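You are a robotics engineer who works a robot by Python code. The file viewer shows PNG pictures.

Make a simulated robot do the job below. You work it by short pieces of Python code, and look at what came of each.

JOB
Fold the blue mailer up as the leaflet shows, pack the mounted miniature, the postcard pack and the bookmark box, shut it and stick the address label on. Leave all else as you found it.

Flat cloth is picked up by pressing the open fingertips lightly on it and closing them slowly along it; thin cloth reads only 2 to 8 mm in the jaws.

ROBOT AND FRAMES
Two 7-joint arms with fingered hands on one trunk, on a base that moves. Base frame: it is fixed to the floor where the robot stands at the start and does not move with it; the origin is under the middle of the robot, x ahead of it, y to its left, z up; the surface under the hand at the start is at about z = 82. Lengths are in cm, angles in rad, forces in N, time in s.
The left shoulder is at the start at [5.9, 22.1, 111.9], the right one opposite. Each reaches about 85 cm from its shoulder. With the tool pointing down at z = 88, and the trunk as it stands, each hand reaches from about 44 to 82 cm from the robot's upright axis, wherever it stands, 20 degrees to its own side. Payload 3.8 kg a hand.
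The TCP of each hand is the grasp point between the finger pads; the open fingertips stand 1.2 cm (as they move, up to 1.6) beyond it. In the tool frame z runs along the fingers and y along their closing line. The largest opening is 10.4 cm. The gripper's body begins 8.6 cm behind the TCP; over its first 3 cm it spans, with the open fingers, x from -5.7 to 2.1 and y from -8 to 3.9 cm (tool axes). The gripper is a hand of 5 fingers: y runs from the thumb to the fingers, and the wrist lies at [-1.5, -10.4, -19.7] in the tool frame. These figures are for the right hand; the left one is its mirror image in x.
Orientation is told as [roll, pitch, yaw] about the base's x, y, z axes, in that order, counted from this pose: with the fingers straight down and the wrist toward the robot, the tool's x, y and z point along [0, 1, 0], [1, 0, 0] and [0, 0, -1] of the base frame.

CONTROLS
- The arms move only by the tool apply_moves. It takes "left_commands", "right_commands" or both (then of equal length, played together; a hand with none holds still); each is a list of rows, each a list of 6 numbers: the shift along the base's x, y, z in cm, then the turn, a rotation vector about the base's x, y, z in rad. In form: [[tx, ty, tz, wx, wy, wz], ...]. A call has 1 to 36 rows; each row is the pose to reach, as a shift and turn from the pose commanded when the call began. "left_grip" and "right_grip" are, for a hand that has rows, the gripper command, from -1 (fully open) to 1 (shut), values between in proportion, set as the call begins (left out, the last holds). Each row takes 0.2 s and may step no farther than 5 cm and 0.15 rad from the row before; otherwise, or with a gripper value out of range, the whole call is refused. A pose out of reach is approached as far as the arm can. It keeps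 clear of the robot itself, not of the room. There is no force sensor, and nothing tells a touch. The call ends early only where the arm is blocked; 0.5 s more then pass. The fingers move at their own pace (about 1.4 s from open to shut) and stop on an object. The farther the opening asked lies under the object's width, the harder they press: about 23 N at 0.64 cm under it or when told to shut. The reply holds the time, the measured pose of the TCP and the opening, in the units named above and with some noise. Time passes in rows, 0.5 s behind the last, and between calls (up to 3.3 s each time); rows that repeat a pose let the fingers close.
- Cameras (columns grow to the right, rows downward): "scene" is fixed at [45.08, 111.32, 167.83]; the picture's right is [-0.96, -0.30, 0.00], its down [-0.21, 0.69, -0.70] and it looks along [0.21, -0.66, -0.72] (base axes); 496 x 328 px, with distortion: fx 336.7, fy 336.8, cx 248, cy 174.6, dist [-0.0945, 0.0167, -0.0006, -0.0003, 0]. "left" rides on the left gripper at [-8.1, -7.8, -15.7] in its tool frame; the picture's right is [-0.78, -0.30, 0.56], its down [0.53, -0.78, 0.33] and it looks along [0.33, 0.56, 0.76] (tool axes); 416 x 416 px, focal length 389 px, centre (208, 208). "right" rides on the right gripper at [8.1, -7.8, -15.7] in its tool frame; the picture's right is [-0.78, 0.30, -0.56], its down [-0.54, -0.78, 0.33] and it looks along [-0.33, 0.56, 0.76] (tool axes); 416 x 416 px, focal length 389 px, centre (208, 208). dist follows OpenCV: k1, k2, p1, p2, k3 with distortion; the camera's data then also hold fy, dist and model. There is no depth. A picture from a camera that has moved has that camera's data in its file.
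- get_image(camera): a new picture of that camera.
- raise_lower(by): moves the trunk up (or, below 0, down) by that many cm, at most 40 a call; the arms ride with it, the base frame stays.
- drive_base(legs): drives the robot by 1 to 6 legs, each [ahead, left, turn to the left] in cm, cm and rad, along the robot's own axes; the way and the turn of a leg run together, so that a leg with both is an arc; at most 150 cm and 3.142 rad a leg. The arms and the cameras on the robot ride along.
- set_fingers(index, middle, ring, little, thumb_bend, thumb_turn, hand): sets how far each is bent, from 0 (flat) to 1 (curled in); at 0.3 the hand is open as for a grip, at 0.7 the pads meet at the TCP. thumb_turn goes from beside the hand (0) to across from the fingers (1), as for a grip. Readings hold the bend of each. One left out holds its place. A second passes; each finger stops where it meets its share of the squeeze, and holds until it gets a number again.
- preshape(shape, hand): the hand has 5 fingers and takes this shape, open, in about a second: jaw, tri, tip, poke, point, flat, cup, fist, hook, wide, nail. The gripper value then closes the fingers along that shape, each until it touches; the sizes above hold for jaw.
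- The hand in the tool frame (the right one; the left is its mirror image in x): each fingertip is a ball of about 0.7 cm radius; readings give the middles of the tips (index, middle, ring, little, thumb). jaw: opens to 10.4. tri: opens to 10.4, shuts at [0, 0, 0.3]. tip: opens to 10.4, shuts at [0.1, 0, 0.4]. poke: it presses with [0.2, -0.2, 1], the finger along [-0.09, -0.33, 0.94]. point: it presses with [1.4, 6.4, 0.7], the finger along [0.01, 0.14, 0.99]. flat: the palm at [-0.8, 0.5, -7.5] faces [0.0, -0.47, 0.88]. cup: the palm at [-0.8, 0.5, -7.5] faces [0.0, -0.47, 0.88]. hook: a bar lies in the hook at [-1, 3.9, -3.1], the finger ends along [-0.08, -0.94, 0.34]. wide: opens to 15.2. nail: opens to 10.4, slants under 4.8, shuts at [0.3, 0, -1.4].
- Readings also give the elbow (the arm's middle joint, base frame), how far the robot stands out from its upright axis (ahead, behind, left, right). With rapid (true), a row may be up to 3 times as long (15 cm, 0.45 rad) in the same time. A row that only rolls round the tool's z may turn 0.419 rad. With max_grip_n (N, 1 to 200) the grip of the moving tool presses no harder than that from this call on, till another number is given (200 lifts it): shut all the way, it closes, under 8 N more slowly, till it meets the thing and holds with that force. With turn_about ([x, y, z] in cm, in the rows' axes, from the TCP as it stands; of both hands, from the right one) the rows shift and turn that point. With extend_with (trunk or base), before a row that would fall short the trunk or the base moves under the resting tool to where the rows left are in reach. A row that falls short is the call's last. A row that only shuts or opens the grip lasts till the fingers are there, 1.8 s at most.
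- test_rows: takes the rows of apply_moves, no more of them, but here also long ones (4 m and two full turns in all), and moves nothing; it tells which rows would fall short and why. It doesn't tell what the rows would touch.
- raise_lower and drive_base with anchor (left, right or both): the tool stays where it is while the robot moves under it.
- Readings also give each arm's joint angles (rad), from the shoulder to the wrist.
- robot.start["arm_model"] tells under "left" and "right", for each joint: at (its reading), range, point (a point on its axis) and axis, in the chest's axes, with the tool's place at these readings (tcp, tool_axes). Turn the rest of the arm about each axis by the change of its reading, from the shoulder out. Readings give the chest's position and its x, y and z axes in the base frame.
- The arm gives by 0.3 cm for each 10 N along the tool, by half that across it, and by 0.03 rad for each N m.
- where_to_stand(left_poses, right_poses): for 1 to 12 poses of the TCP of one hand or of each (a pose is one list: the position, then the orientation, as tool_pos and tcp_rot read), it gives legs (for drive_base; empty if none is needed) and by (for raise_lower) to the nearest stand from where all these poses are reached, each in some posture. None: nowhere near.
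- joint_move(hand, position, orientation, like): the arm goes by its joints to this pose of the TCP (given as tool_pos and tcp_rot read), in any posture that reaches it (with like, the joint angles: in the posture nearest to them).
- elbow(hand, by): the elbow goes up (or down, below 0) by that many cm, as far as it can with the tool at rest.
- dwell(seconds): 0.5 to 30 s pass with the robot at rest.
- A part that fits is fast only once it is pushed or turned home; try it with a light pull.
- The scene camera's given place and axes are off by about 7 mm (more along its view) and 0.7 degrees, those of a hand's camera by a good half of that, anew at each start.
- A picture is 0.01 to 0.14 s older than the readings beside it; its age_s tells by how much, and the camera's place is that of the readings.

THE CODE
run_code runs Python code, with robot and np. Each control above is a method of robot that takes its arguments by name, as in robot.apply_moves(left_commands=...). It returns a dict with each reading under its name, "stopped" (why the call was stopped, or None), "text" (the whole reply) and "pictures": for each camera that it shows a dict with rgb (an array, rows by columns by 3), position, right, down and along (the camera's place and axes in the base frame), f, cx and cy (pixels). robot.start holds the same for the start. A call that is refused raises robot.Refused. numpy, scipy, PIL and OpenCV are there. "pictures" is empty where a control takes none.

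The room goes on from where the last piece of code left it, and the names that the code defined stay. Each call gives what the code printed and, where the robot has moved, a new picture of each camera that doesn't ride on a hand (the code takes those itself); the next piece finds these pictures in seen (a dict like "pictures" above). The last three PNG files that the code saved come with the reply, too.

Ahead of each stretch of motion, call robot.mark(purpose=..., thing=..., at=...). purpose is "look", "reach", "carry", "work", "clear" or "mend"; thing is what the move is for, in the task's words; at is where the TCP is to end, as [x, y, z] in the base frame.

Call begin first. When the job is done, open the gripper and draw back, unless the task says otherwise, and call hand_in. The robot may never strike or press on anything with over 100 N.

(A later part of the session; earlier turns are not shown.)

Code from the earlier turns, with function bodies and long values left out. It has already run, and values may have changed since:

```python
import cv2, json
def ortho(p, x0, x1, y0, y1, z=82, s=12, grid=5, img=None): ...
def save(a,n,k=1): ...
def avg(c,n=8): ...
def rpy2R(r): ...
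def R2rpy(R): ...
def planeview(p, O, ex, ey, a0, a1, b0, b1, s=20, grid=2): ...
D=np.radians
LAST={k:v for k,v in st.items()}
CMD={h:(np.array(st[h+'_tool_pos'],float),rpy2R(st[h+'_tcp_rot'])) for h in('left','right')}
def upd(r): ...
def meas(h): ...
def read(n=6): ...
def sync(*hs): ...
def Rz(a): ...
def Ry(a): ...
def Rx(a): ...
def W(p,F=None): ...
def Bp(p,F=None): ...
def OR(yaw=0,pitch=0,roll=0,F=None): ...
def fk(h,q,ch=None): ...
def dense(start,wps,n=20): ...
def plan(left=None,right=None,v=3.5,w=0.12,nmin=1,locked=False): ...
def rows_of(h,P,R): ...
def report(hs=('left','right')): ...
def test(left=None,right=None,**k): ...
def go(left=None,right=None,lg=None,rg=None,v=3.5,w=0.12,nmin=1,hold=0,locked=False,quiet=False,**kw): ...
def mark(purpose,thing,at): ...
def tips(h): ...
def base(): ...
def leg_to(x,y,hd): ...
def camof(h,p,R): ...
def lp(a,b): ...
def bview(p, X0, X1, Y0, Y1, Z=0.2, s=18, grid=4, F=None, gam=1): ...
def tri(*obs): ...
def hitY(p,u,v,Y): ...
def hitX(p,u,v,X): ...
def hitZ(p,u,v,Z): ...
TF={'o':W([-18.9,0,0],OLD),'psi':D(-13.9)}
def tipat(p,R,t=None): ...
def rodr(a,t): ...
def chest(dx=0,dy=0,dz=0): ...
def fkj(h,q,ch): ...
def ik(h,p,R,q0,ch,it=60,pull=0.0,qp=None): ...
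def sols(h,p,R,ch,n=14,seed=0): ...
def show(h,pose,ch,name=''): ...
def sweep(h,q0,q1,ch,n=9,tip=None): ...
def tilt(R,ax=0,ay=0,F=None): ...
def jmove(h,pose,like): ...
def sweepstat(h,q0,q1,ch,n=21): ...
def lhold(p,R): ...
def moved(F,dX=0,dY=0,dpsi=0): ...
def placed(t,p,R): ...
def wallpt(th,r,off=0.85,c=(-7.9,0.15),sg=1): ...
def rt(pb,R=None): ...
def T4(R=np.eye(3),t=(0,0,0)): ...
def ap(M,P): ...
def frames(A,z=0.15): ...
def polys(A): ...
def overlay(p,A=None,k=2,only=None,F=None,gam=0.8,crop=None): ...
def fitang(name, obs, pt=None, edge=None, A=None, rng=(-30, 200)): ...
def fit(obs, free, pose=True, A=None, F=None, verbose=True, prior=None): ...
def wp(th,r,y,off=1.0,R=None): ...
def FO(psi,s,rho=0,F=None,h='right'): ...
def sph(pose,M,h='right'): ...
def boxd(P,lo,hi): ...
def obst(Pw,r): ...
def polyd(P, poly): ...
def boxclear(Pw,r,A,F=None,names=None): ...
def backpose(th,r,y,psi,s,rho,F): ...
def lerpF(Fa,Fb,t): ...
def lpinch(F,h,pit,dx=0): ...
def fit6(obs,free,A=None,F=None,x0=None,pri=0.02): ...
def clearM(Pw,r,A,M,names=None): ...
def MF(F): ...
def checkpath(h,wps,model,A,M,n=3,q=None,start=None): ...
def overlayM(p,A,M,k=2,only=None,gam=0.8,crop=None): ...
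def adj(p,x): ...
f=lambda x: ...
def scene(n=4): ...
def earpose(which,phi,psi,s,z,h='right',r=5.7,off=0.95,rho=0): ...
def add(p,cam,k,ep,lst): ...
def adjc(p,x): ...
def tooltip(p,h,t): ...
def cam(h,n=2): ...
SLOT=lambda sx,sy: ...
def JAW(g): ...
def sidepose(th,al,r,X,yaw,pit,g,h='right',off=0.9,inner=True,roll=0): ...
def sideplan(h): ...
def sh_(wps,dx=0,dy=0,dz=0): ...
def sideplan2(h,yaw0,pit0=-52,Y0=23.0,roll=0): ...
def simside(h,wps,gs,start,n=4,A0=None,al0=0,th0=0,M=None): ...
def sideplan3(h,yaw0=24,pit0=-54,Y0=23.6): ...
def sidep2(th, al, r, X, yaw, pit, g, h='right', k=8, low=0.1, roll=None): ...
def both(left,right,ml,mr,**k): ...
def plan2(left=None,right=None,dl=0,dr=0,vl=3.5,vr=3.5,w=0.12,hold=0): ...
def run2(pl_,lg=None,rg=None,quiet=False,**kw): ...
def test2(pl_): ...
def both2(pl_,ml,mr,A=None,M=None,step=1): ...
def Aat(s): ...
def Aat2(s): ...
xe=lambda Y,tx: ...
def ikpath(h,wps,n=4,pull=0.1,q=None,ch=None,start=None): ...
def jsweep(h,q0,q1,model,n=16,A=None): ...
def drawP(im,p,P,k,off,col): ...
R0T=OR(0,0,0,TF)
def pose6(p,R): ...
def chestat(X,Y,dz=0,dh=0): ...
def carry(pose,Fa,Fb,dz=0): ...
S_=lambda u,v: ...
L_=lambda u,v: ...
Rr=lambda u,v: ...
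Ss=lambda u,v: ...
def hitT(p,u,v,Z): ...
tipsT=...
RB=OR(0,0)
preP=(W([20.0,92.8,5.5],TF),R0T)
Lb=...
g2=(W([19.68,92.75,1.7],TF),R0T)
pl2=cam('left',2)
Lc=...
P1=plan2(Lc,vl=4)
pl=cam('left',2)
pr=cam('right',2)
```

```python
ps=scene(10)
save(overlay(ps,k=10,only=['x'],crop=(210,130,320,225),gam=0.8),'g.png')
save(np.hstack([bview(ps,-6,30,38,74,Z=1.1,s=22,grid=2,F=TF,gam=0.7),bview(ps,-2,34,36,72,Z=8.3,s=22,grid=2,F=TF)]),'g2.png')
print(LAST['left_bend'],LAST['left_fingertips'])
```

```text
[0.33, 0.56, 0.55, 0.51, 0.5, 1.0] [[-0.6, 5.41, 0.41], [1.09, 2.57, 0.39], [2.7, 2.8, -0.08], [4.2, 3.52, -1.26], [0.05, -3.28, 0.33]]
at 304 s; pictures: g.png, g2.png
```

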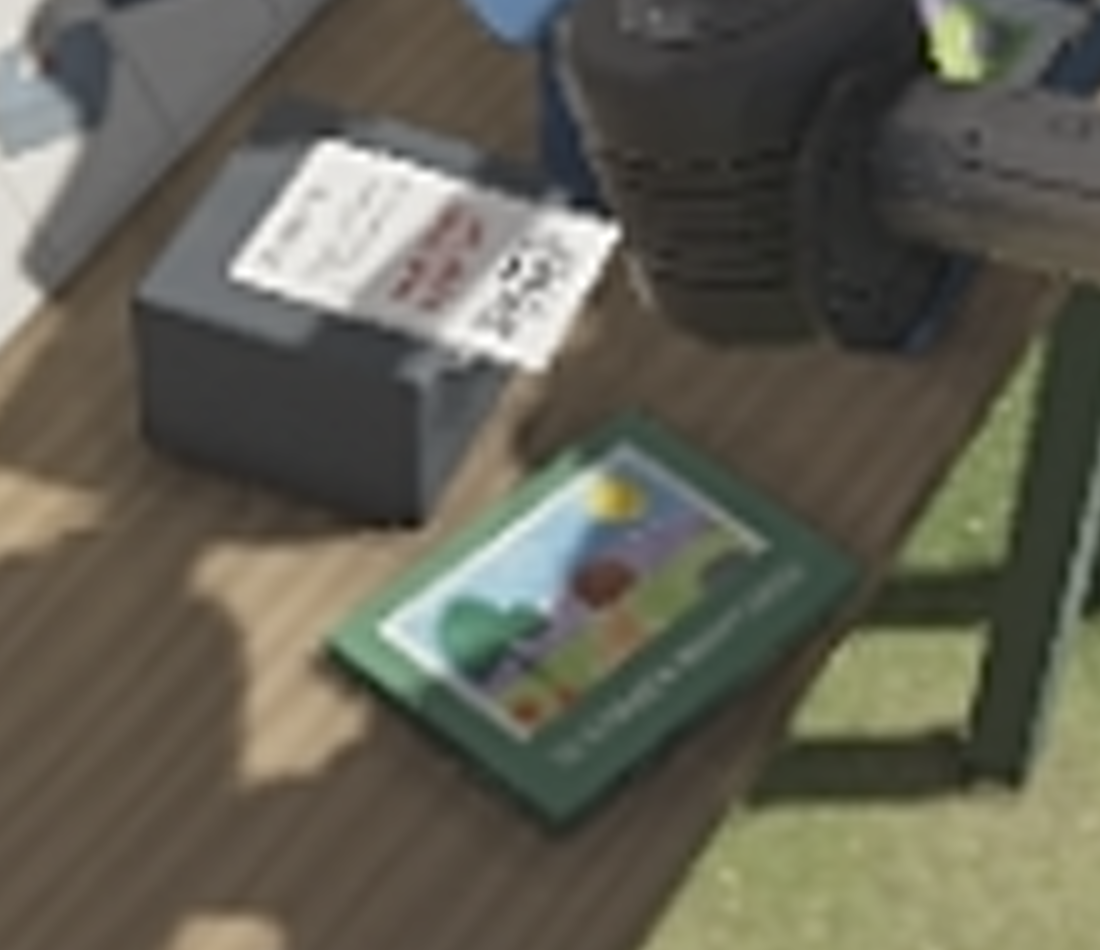

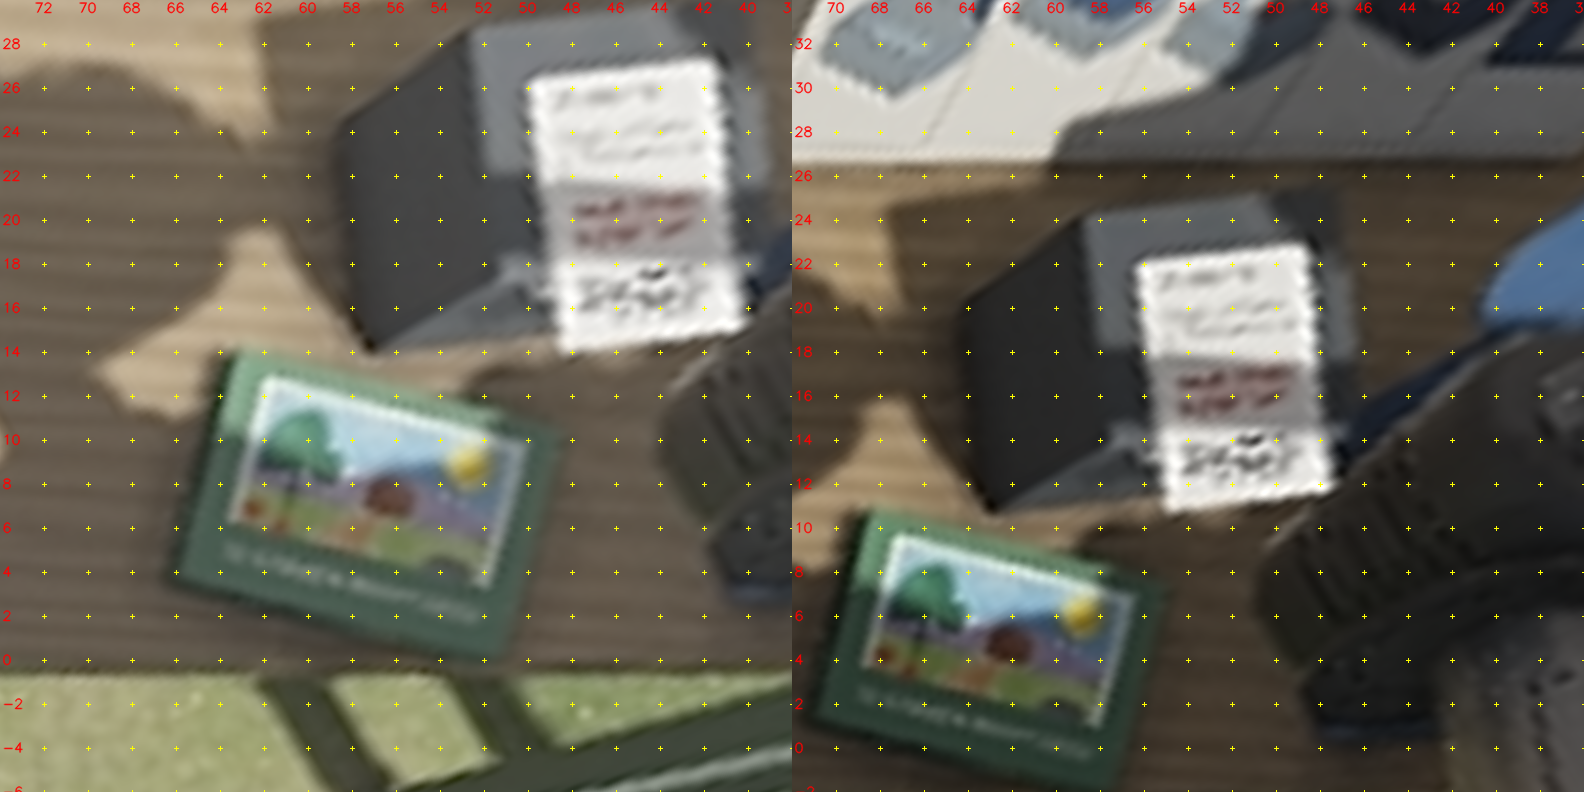

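```python
def PF(c,yaw): return {'o':W([c[0],c[1],0],TF),'psi':TF['psi']+D(yaw)}
PK=PF((7.25,57.3),-13.3)
hovP=(W([-0.3,5.0,6.0],PK),OR(0,0,0,PK))
mark('mend','postcard pack',W([0,4.6,1.0],PK))
r=upd(robot.drive_base(legs=[[-7,0,0]],anchor='left'));print(r['stopped']);sync();print(Bp([base()[0],base()[1],82.15],TF))
Lb=[(W([-0.4,2,11.2]),RB),(W([9.5,43,11.8],TF),R0T),(W([8.5,56,11.8],TF),OR(-6,0,0,TF)),(W([-0.3,6.0,10.3],PK),OR(0,0,0,PK)),(W([-0.3,6.0,7],PK),OR(0,0,0,PK))]
P1=plan2(Lb,vl=4)
if test2(P1):
    run2(P1,lg=-0.6,max_grip_n=200);print(tipsT('left'))
    pl=cam('left',4);save(pl['rgb'],'l.png',2);save(np.hstack([bview(pl,-4,22,46,70,Z=1.15,s=30,grid=2,F=TF,gam=0.7),bview(pl,-4,22,46,70,Z=7.9,s=30,grid=2,F=TF,gam=0.7)]),'g2.png')
```

```text
None
[-36.20935472  44.85327948   0.        ]
12 rows: every row is in reach
left 
t 308.6 rows 12
 left: box [-1.52 35.17  6.84] err [-0.04 -0.14 -0.16] rot [0.2 0.2 0.2] grip 11.76 bend [0.26, 0.25, 0.24, 0.2, 0.0, 0.98] q [1.17, 1.2, -1.44, 2.2, 0.7, -1.0, 0.99] elbow [-30.  66.  33.]
 right: box [ -9.41 -24.85  10.93] err [ 0.12 -0.17 -0.1 ] rot [0.1 0.1 0. ] grip 10.38 bend [0.3, 0.3, 0.3, 0.3, 0.3, 0.97] q [0.18, 1.75, -0.47, 1.71, 2.41, -1.05, -1.52] elbow [-42. -33.  43.]
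[[14.44 61.07  6.79]
 [15.18 62.58  6.93]
 [15.64 64.29  7.18]
 [15.6  65.72  9.36]
 [ 1.64 64.62  7.21]]
at 309 s; pictures: scene, l.png, g2.png
```

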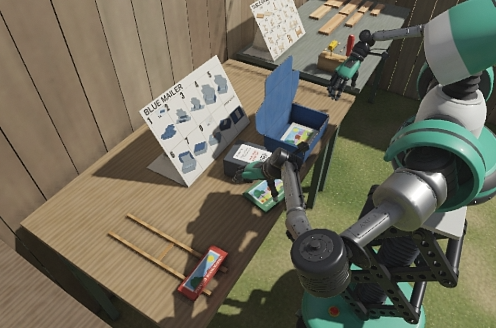

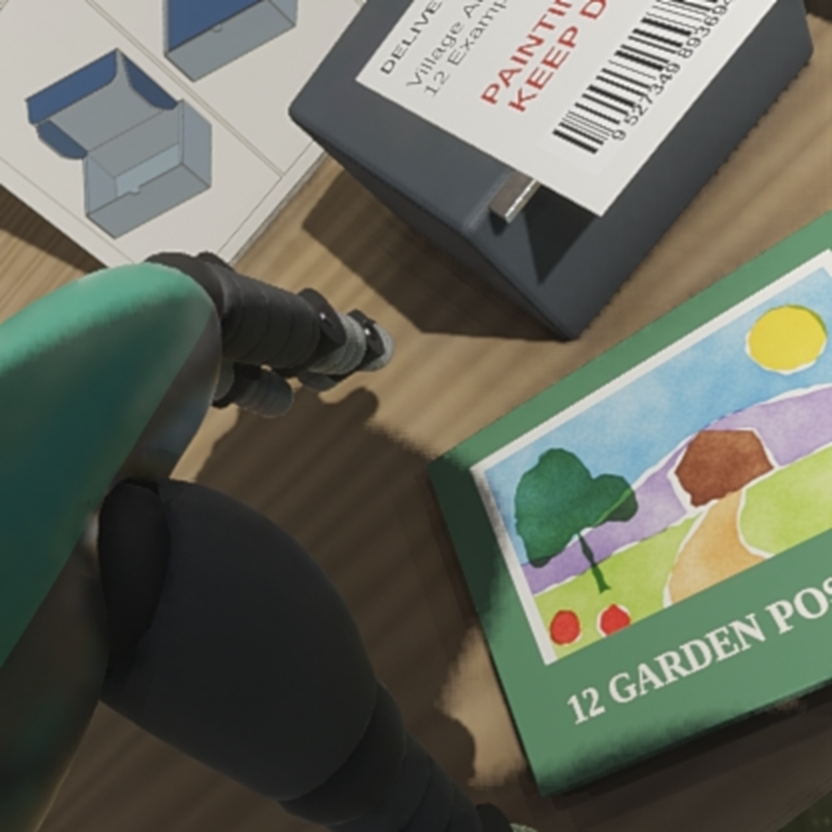

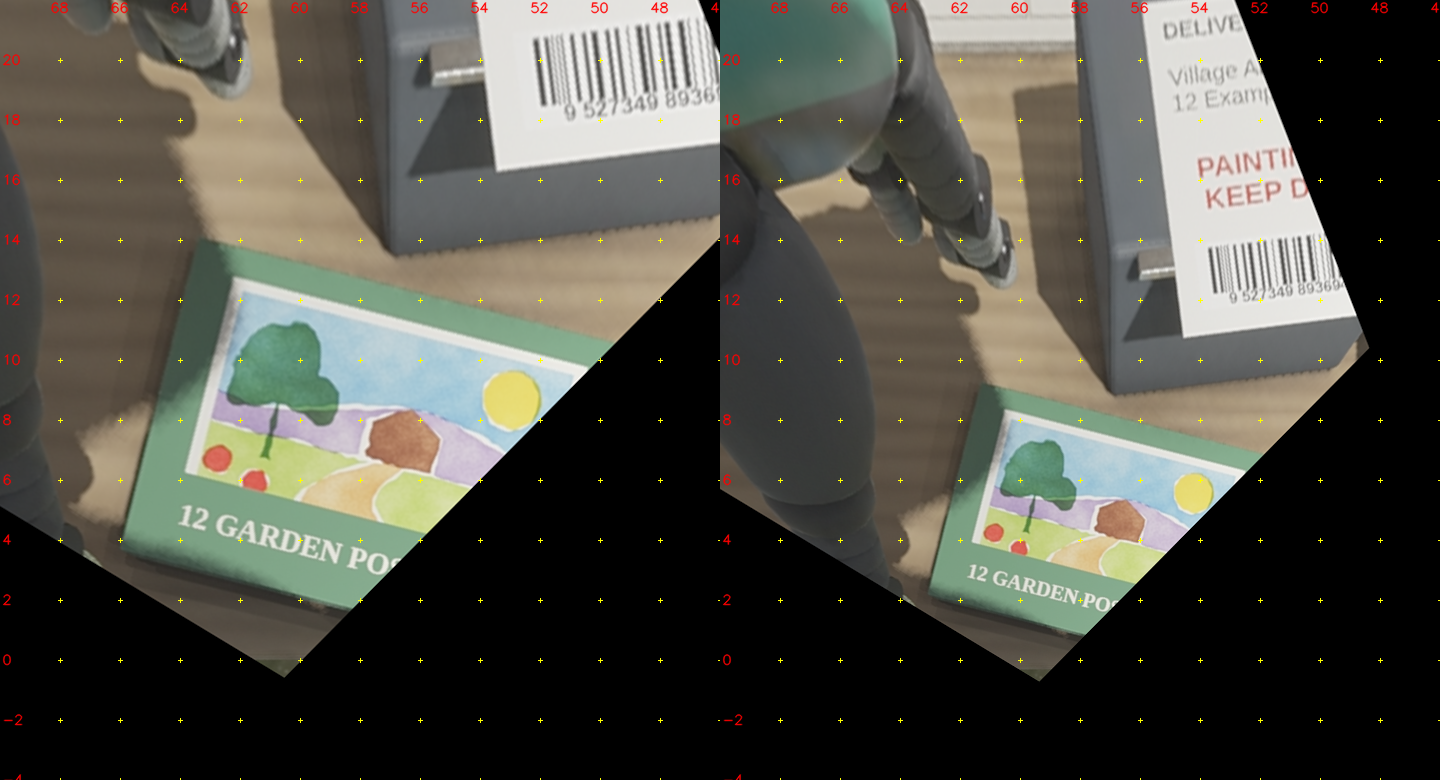

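```python
PK=PF((7.05,57.3),-13.9);PK2=PF((8.4,63.2),-3)
def gp(F,u,v,z,pit=-1.5): return (W([u,v,z],F),OR(0,pit,0,F))
go(left=[gp(PK,-0.15,4.8,3.5),gp(PK,-0.15,4.6,1.15)],v=2.2,quiet=True);print(tipsT('left'))
go(left=[CMD['left']],lg=-0.33,quiet=True);print(LAST['left_grip_width'],LAST['left_bend'],LAST['left_fingertips'])
go(left=[gp(lerpF(PK,PK2,0.5),-0.15,4.6,1.17),gp(PK2,-0.15,4.6,1.15)],v=1.5,quiet=True);print(LAST['left_grip_width'],LAST['left_bend'],tipsT('left'))
pl=cam('left',4);save(pl['rgb'],'l.png',2);save(bview(pl,-2,22,52,76,Z=1.15,s=30,grid=2,F=TF,gam=0.7),'g2.png')
```

```text
[[14.15 59.51  0.93]
 [14.9  61.01  1.08]
 [15.37 62.72  1.33]
 [15.29 64.17  3.49]
 [ 1.38 63.22  0.98]]
9.83 [0.3, 0.3, 0.31, 0.34, 0.34, 0.97] [[-0.56, 5.91, 0.27], [1.08, 5.85, 0.3], [2.77, 5.85, -0.02], [4.33, 5.4, -1.73], [0.0, -5.97, 0.21]]
10.27 [0.3, 0.3, 0.31, 0.34, 0.28, 0.97] [[14.19 66.66  0.95]
 [14.34 68.39  0.95]
 [14.56 70.    1.12]
 [14.   71.66  2.97]
 [ 2.3  67.98  0.81]]
at 313 s; pictures: scene, l.png, g2.png
```

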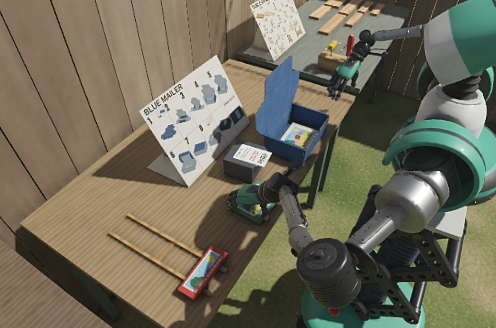

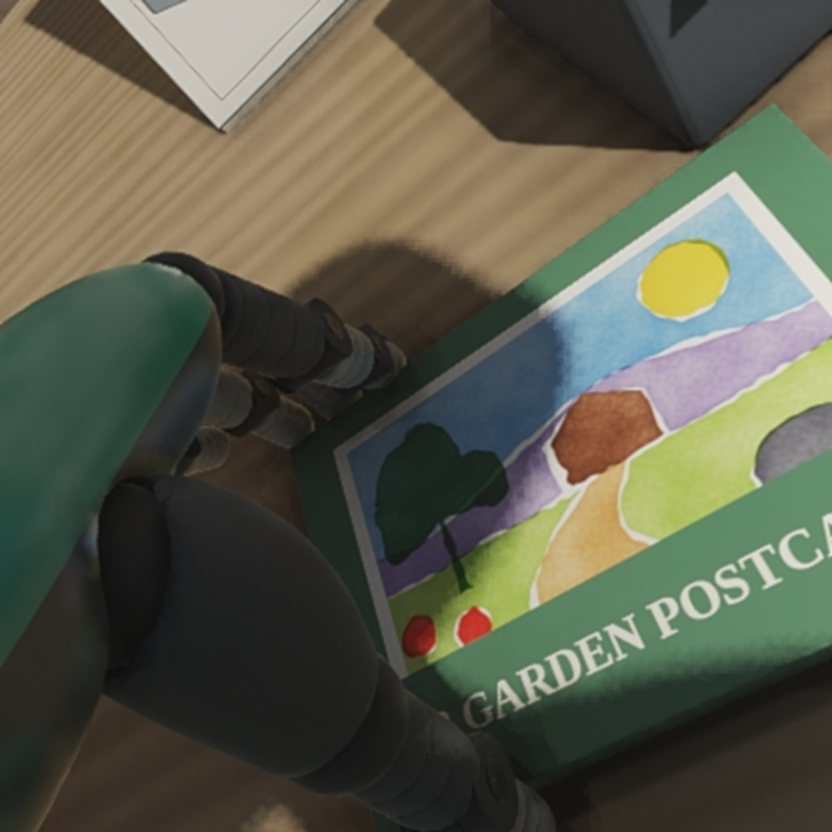

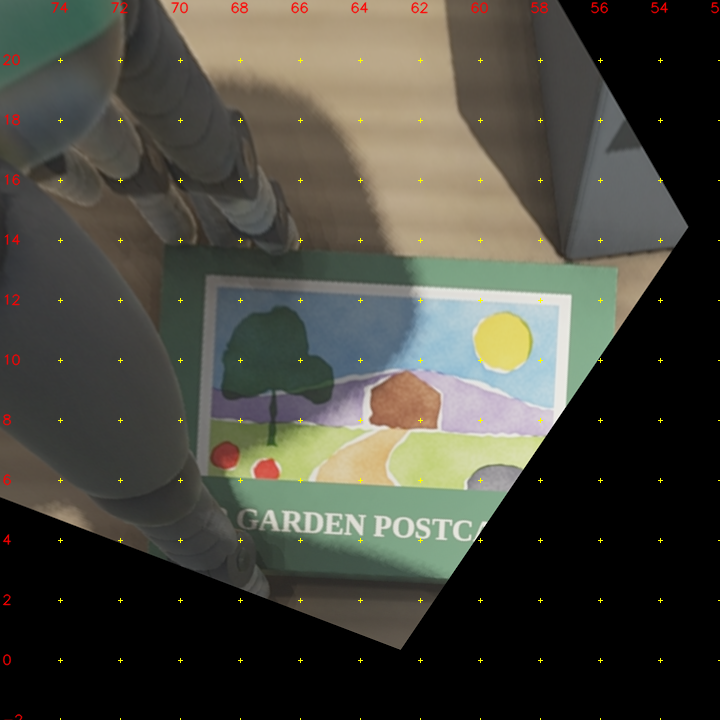

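```python
PK2=PF((8.12,63.25),-2.9)
go(left=[gp(PK2,0.1,4.3,1.25),gp(PK2,0.05,-0.5,1.2)],lg=-0.56,v=1.6,quiet=True);print(tipsT('left'))
go(left=[gp(PK2,0.05,-0.5,1.08)],lg=-0.3,hold=2,quiet=True);print(LAST['left_grip_width'],LAST['left_bend'],LAST['left_fingertips'],tipsT('left'))
pl=cam('left',1)
go(left=[gp(PK2,-0.2,-0.2,2.2),gp(PK2,-0.9,0.8,4.2)],v=1.4,quiet=True);print(LAST['left_grip_width'],LAST['left_bend'],LAST['left_fingertips'])
pl2=cam('left',2);save(np.hstack([pl['rgb'],pl2['rgb']]),'l.png',2)
```

```text
[[14.93 61.7   1.46]
 [14.97 63.41  1.3 ]
 [15.03 65.01  1.59]
 [14.91 66.68  3.75]
 [ 1.63 62.96  1.08]]
10.54 [0.3, 0.32, 0.32, 0.35, 0.38, 0.97] [[-0.63, 5.77, 0.26], [1.11, 5.69, 0.29], [2.73, 5.74, -0.03], [4.21, 5.27, -1.78], [-0.04, -5.99, 0.06]] [[14.05 61.72  1.03]
 [14.06 63.47  1.  ]
 [14.19 65.08  1.32]
 [13.74 66.59  3.06]
 [ 2.34 62.94  0.86]]
9.38 [0.33, 0.33, 0.33, 0.36, 0.34, 0.98] [[-0.63, 5.44, 0.44], [1.1, 5.62, 0.44], [2.67, 5.61, -0.01], [4.17, 5.07, -1.6], [0.07, -5.61, 0.23]]
at 317 s; pictures: scene, l.png
```

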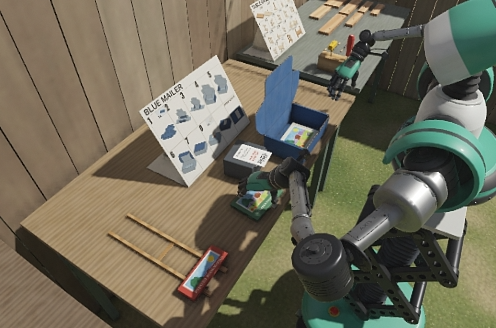

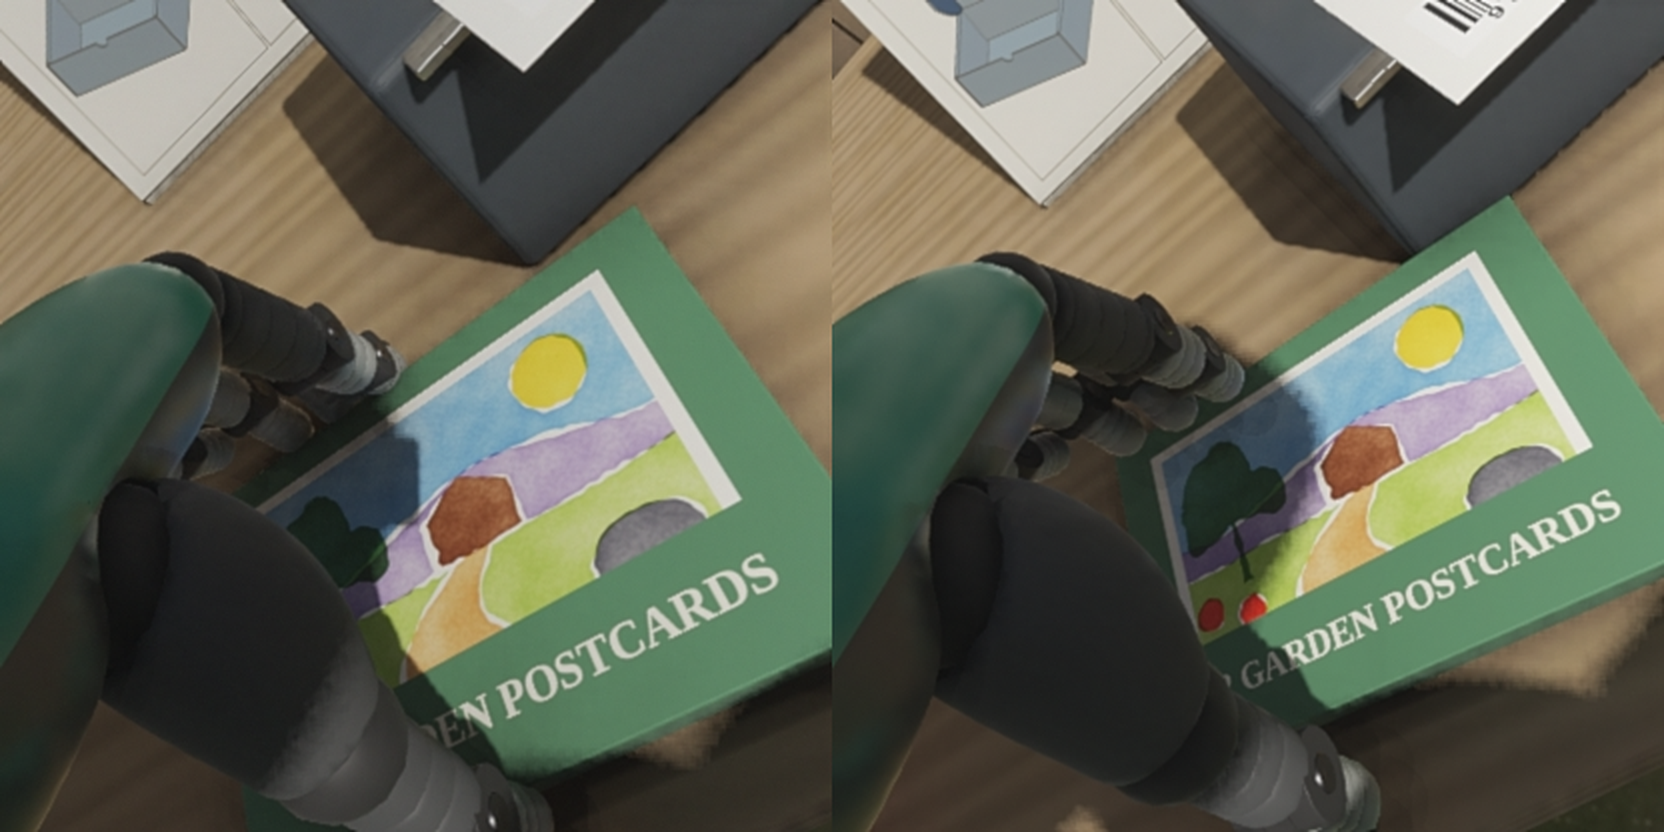

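```python
pl=cam('left',4)
save(np.hstack([bview(pl,-2,20,52,74,Z=1.15,s=36,grid=2,F=TF,gam=0.7),overlay(pl,k=6,only=['x'],gam=0.6,crop=(270,250,416,382))]),'g2.png');print(Bp(pl['position'],TF))
save(overlay(pl2,k=3,only=['x'],gam=0.6,crop=(90,120,416,416)),'l.png')
```

```text
[-1.42892129 56.32294499 19.25183299]
at 317 s; pictures: g2.png, l.png
```

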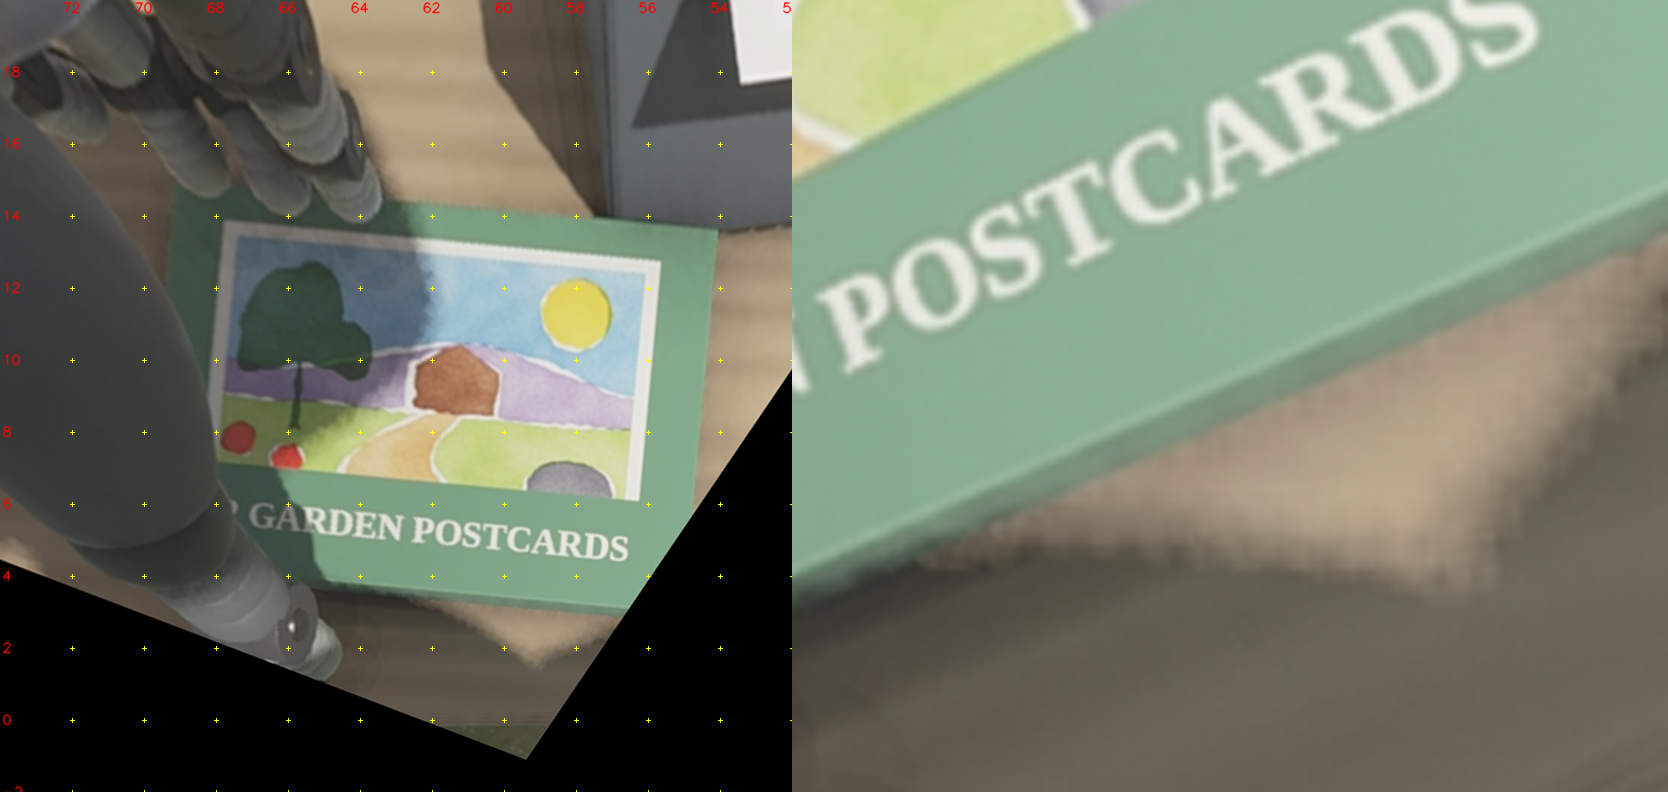

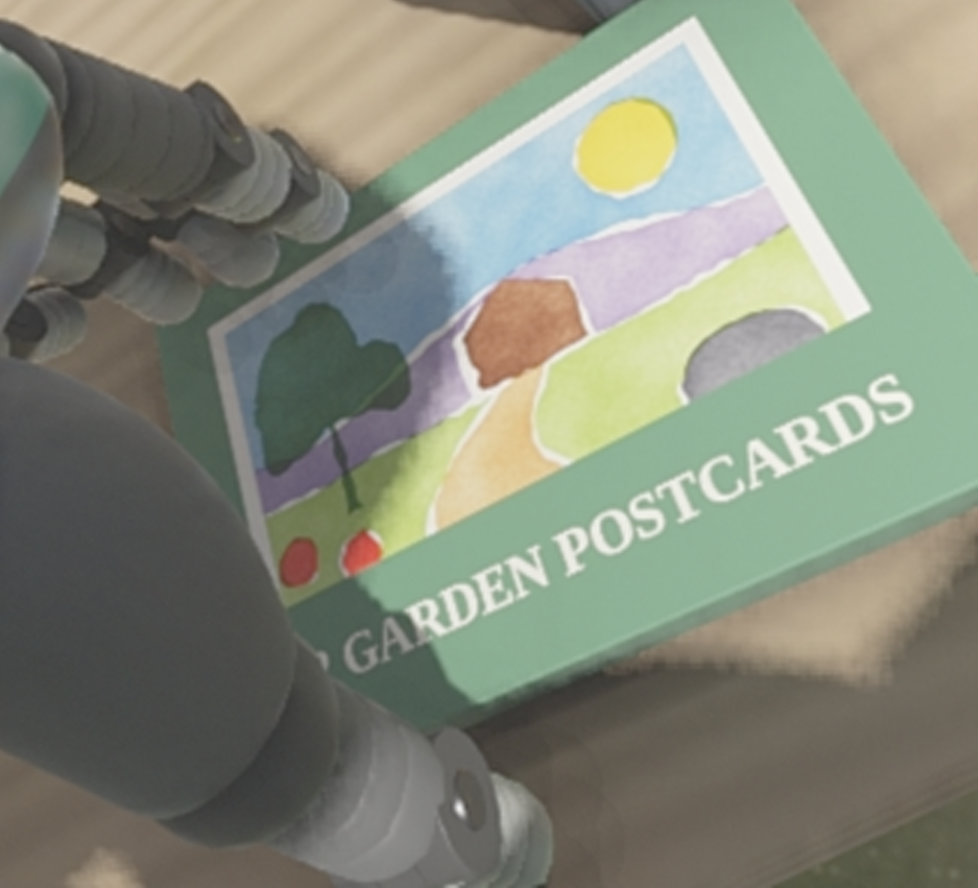

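```python
PK2=PF((8.94,62.06),-4.95)
def gq(F,u,v,z,pit=-1.0,ro=-4): return (W([u,v,z],F),OR(0,pit,ro,F))
tc=np.array([[-0.6,5.8,0.27],[1.1,5.7,0.33],[2.75,5.75,-0.03],[0,-6,0.1]]);w=gq(PK2,0,-0.45,0.8);print([Bp(w[0]+w[1]@t,PK2).round(2).tolist() for t in tc])
go(left=[gq(PK2,-0.3,0.2,3.6),gq(PK2,0.0,-0.45,2.6),gq(PK2,0.0,-0.45,1.0)],lg=-0.58,v=1.3,quiet=True);print(tipsT('left'))
go(left=[gq(PK2,0.0,-0.45,0.78)],lg=-0.3,hold=2,quiet=True);print(LAST['left_grip_width'],LAST['left_bend'],tipsT('left'),Bp(meas('left')[0],TF).round(2))
pa=cam('left',1)
go(left=[gq(PK2,-0.3,-0.45,2.0)],v=0.5,quiet=True);print(LAST['left_grip_width'],LAST['left_bend'],tipsT('left'),Bp(meas('left')[0],TF).round(2))
pb=cam('left',2);save(np.hstack([pa['rgb'],pb['rgb']]),'l.png',2)
```

```text
[[5.8, -1.07, 0.67], [5.71, 0.62, 0.49], [5.75, 2.3, 0.74], [-6.0, -0.46, 0.6]]
[[15.48 60.36  1.16]
 [15.65 61.98  1.02]
 [15.87 63.68  1.23]
 [15.64 65.34  2.98]
 [ 2.1  62.02  1.15]]
9.98 [0.29, 0.29, 0.3, 0.35, 0.35, 0.97] [[14.71 60.52  0.73]
 [14.92 62.21  0.62]
 [14.96 63.87  0.64]
 [14.46 65.61  2.25]
 [ 3.01 62.19  0.43]] [ 8.8  61.65  0.73]
10.53 [0.3, 0.3, 0.3, 0.37, 0.3, 0.97] [[14.34 60.38  1.66]
 [14.47 62.04  1.36]
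 [14.68 63.66  1.77]
 [13.89 65.43  3.16]
 [ 2.71 62.03  1.47]] [ 8.55 61.54  1.78]
at 321 s; pictures: scene, l.png
```

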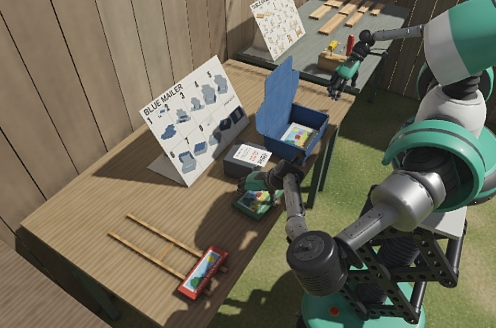

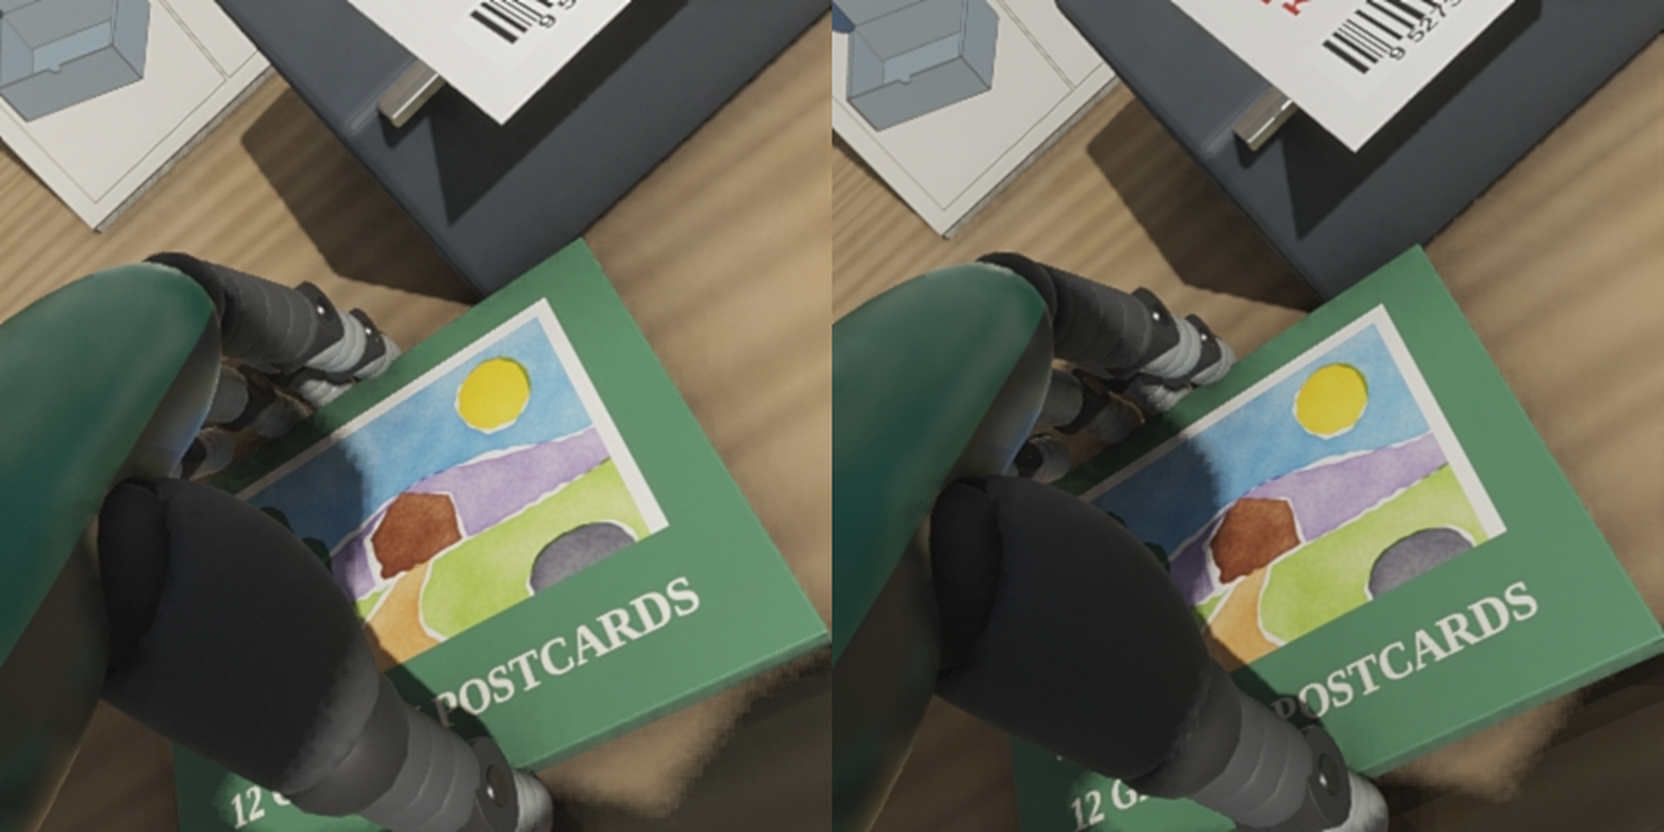

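```python
def sunpos(p):
    a=p['rgb'].astype(float);m=(a[...,0]>150)&(a[...,1]>140)&(a[...,2]<0.55*a[...,1]);m[:150]=0;m[240:]=0;m[:,:205]=0;m[:,290:]=0
    y,x=np.nonzero(m);return round(x.mean(),2),round(y.mean(),2),m.sum()
def shift(p,q,box):
    f=lambda p:cv2.cvtColor(p['rgb'].astype('f4')[box[1]:box[3],box[0]:box[2]],cv2.COLOR_RGB2GRAY)
    a,b=f(p),f(q);w=cv2.createHanningWindow(a.shape[::-1],cv2.CV_32F);return np.round(cv2.phaseCorrelate(a-a.mean(),b-b.mean(),w)[0],2)
pc=cam('left',2)
for x,y in ((pa,pb),(pb,pc)): print(shift(x,y,(215,150,300,235)),shift(x,y,(255,275,365,365)),shift(x,y,(175,235,245,300)))
save(np.hstack([pb['rgb'],pc['rgb']]),'l.png',2)
```

```text
[2.76 3.15] [3.22 2.17] [3.22 2.53]
[ 0.02 -0.06] [-0.   -0.02] [-0.03 -0.02]
at 321 s; pictures: l.png
```

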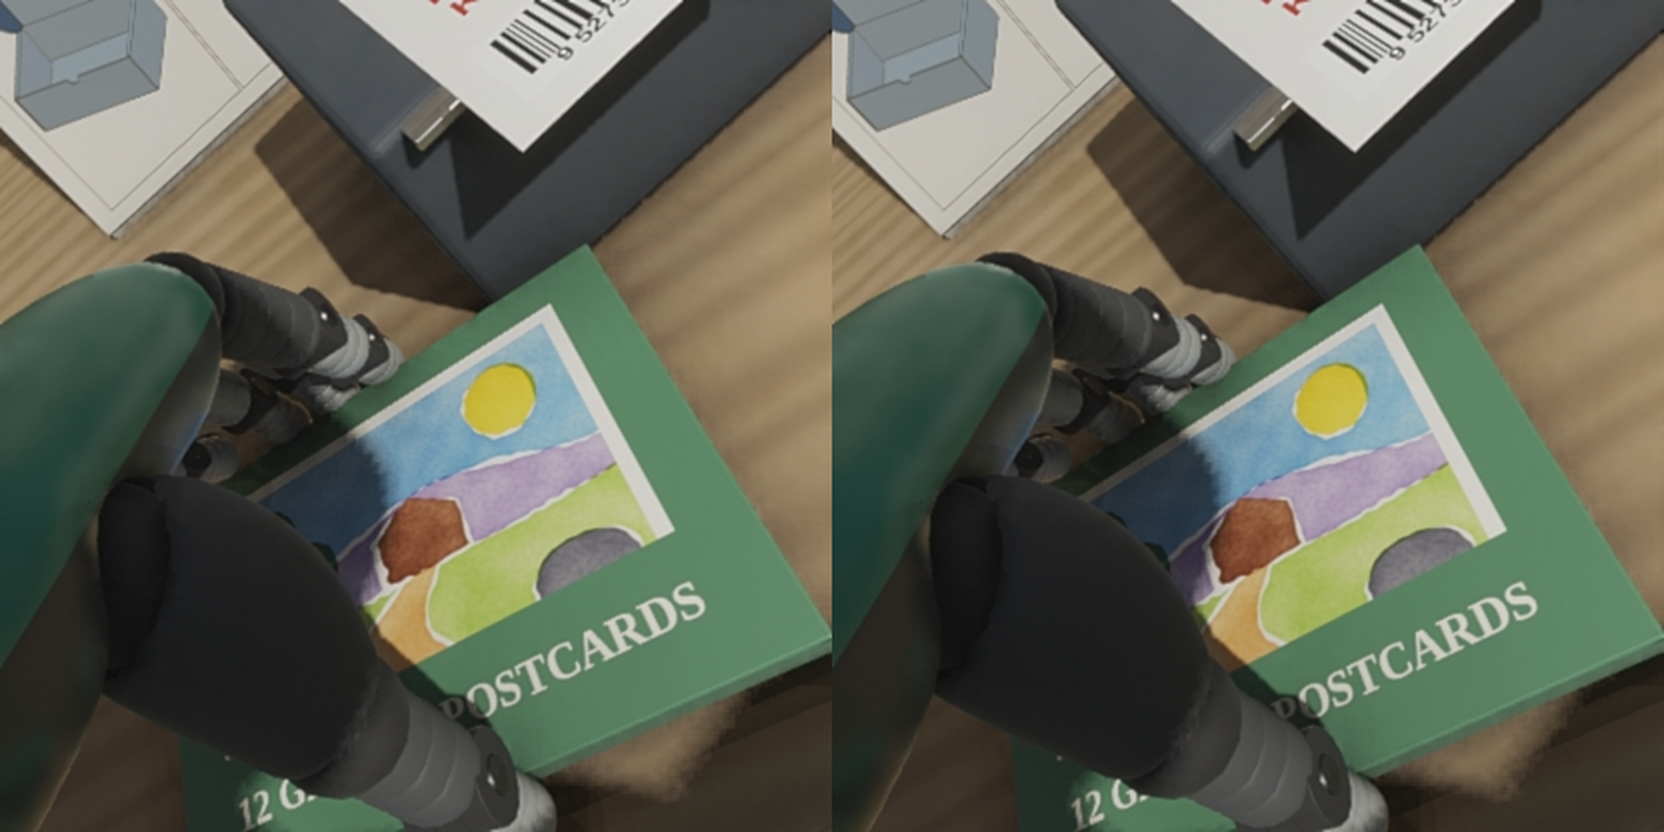

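```python
mark('carry','postcard pack',W([0,-0.5,2.0]))
wps=[gq(PF((7.2,64.2),-4.5),0,-0.45,3.2),gq(PF((6.6,64.6),-4),0,-0.45,6.5),gq(PF((6.8,62.5),-3),0,-0.45,10.3),gq(PF((7.3,56),-2),0,-0.45,11.0)]
P1=plan2(wps,vl=1.8)
if test2(P1): run2(P1,quiet=True)
print(LAST['left_grip_width'],LAST['left_bend'],LAST['left_joint angles'])
pd_=cam('left',1);print(shift(pc,pd_,(215,150,300,235)),shift(pc,pd_,(255,275,365,365)),shift(pc,pd_,(175,235,245,300)))
save(pd_['rgb'],'l.png',2)
```

```text
11 rows: every row is in reach
left 
9.58 [0.34, 0.32, 0.32, 0.35, 0.34, 0.97] [1.211, 0.977, -1.393, 2.279, 0.642, -1.326, 1.337]
[ -8.57 -22.71] [-9.33  0.09] [ -9.21 -11.91]
at 323 s; pictures: scene, l.png
```

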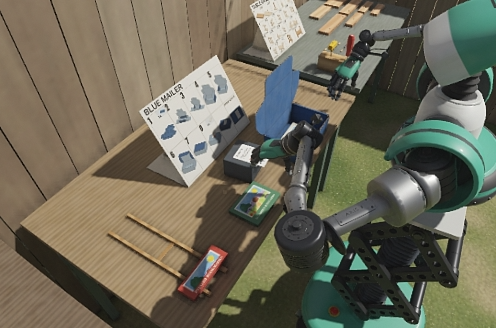

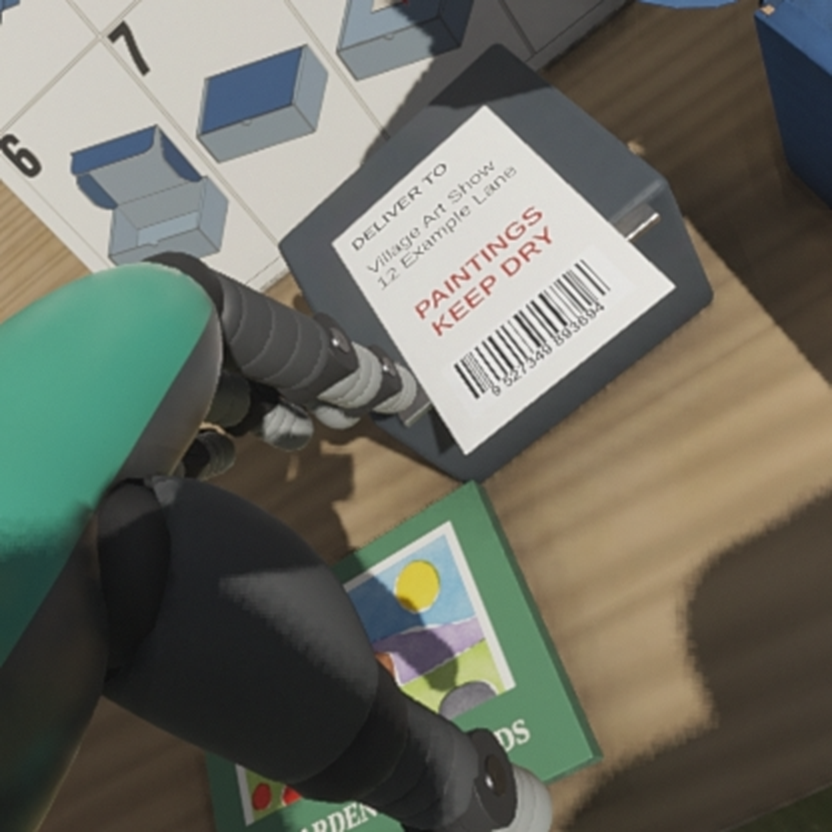

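```python
pl=cam('left',4);ps=scene(8)
save(np.hstack([bview(pl,-4,20,52,76,Z=0.95,s=32,grid=2,F=TF,gam=0.7),bview(ps,-4,20,52,76,Z=0.95,s=32,grid=2,F=TF,gam=0.7)]),'g2.png')
pLab2=pl
for u,v in ((475,480),(598,755)): print(hitT(pl,u/2,v/2,0.95).round(2))
print('stand corners',hitT(pl,474/2,486/2,-0.15).round(2),hitT(pl,713/2,300/2,-0.15).round(2))
print('table edge',hitT(pl,770/2,822/2,-0.15).round(2),hitT(pl,828/2,788/2,-0.15).round(2))
save(overlay(pl,k=6,only=['x'],gam=0.5,crop=(290,330,416,416)),'z.png')
```

```text
[14.24 56.53  0.95]
[ 3.47 56.5   0.95]
stand corners [14.67 57.   -0.15] [16.05 45.36 -0.15]
table edge [ 0.11 52.93 -0.15] [ 0.31 51.03 -0.15]
at 323 s; pictures: g2.png, z.png
```

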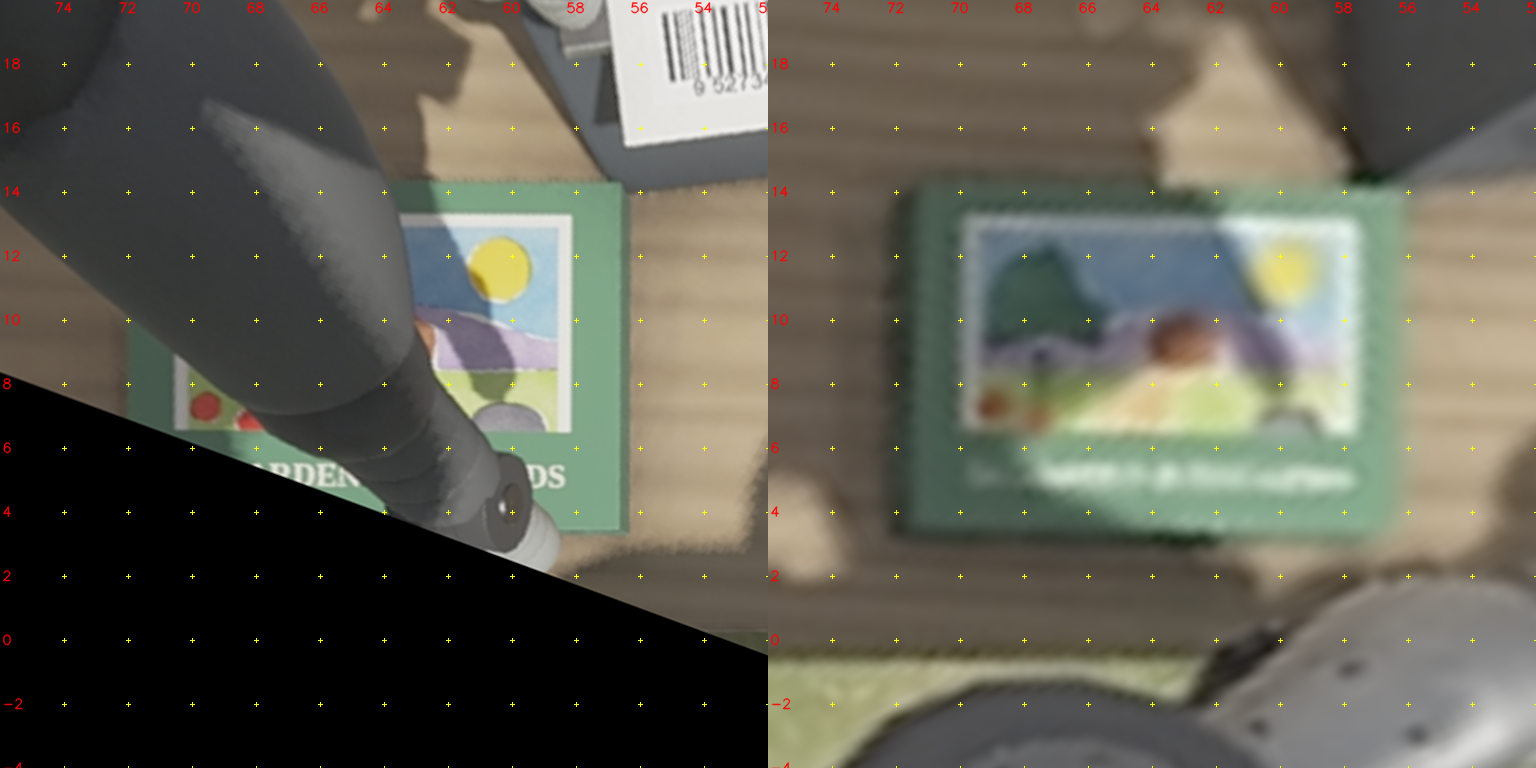

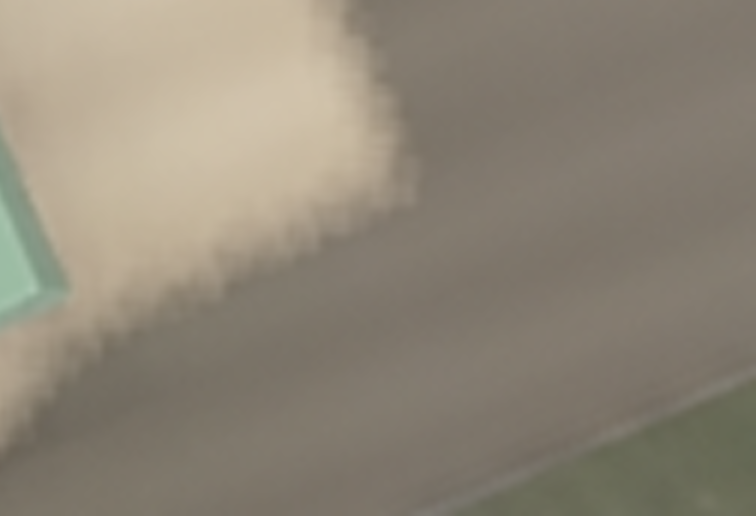

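```python
def T_(x,y,z,yaw=0,pit=0,ro=0): return (W([x,y,z],TF),OR(yaw,pit,ro,TF))
def B_(x,y,z,yaw=0,pit=0,ro=0): return (W([x,y,z]),OR(yaw,pit,ro))
hook=[T_(8.6,62.5,8,0,-1,-4),T_(8.9,63.6,3.5,0,-1,-4),T_(8.9,63.6,1.05,0,-1,-4)];pull=[T_(1.9,63.6,1.05,0,-1,-4)]
for yaw,pit in ((0,-85),(-20,-85),(-35,-85),(-20,-72)):
    c,s=np.cos(D(yaw)),np.sin(D(yaw))
    sw=[T_(1.5,63.8,3,0,-5),T_(-4,64.5,3.5,yaw*.5,-30),T_(-1.2-5.5*c,64-5.5*s,1.2,yaw,-62),T_(-1.2-4*c,64-4*s,0.5,yaw,pit),T_(-1.2,64,0.45,yaw,pit)]
    car=[T_(-2,64,6,yaw,pit),T_(-2.5,60,14,yaw,pit+8),T_(-1,45,17,yaw,-65),B_(-3,0,15,yaw,-50),B_(-1.5,0,9,yaw,-42),B_(-1.4,0,3.3,yaw,-25)]
    print(yaw,pit);test2(plan2(hook+pull+sw,vl=4,w=0.14));test2(plan2(hook+pull+sw+car,vl=4,w=0.14))
```

```text
0 -85
19 rows: left hand would fall short: row 9, 10 (row 9: joint 4 at its end (1 is at the shoulder); short by 0.8 cm and 0.035 rad; another posture of the arm reaches the last pose; with extend_with the robot looks for a place from which the rows are in reach)
left 
35 rows: left hand would fall short: row 9 (row 9: joint 4 at its end (1 is at the shoulder); short by 1.2 cm and 0.07 rad; another posture of the arm reaches the last pose; with extend_with the robot looks for a place from which the rows are in reach)
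left 
-20 -85
19 rows: every row is in reach
left 
35 rows: left hand would fall short: row 9 (row 9: joint 4 at its end (1 is at the shoulder); short by 0.9 cm and 0.052 rad; another posture of the arm reaches the last pose; with extend_with the robot looks for a place from which the rows are in reach)
left 
-35 -85
20 rows: every row is in reach
left 
36 rows: every row is in reach
left 
-20 -72
18 rows: every row is in reach
left 
34 rows: every row is in reach
left
at 323 s; pictures: scene
```

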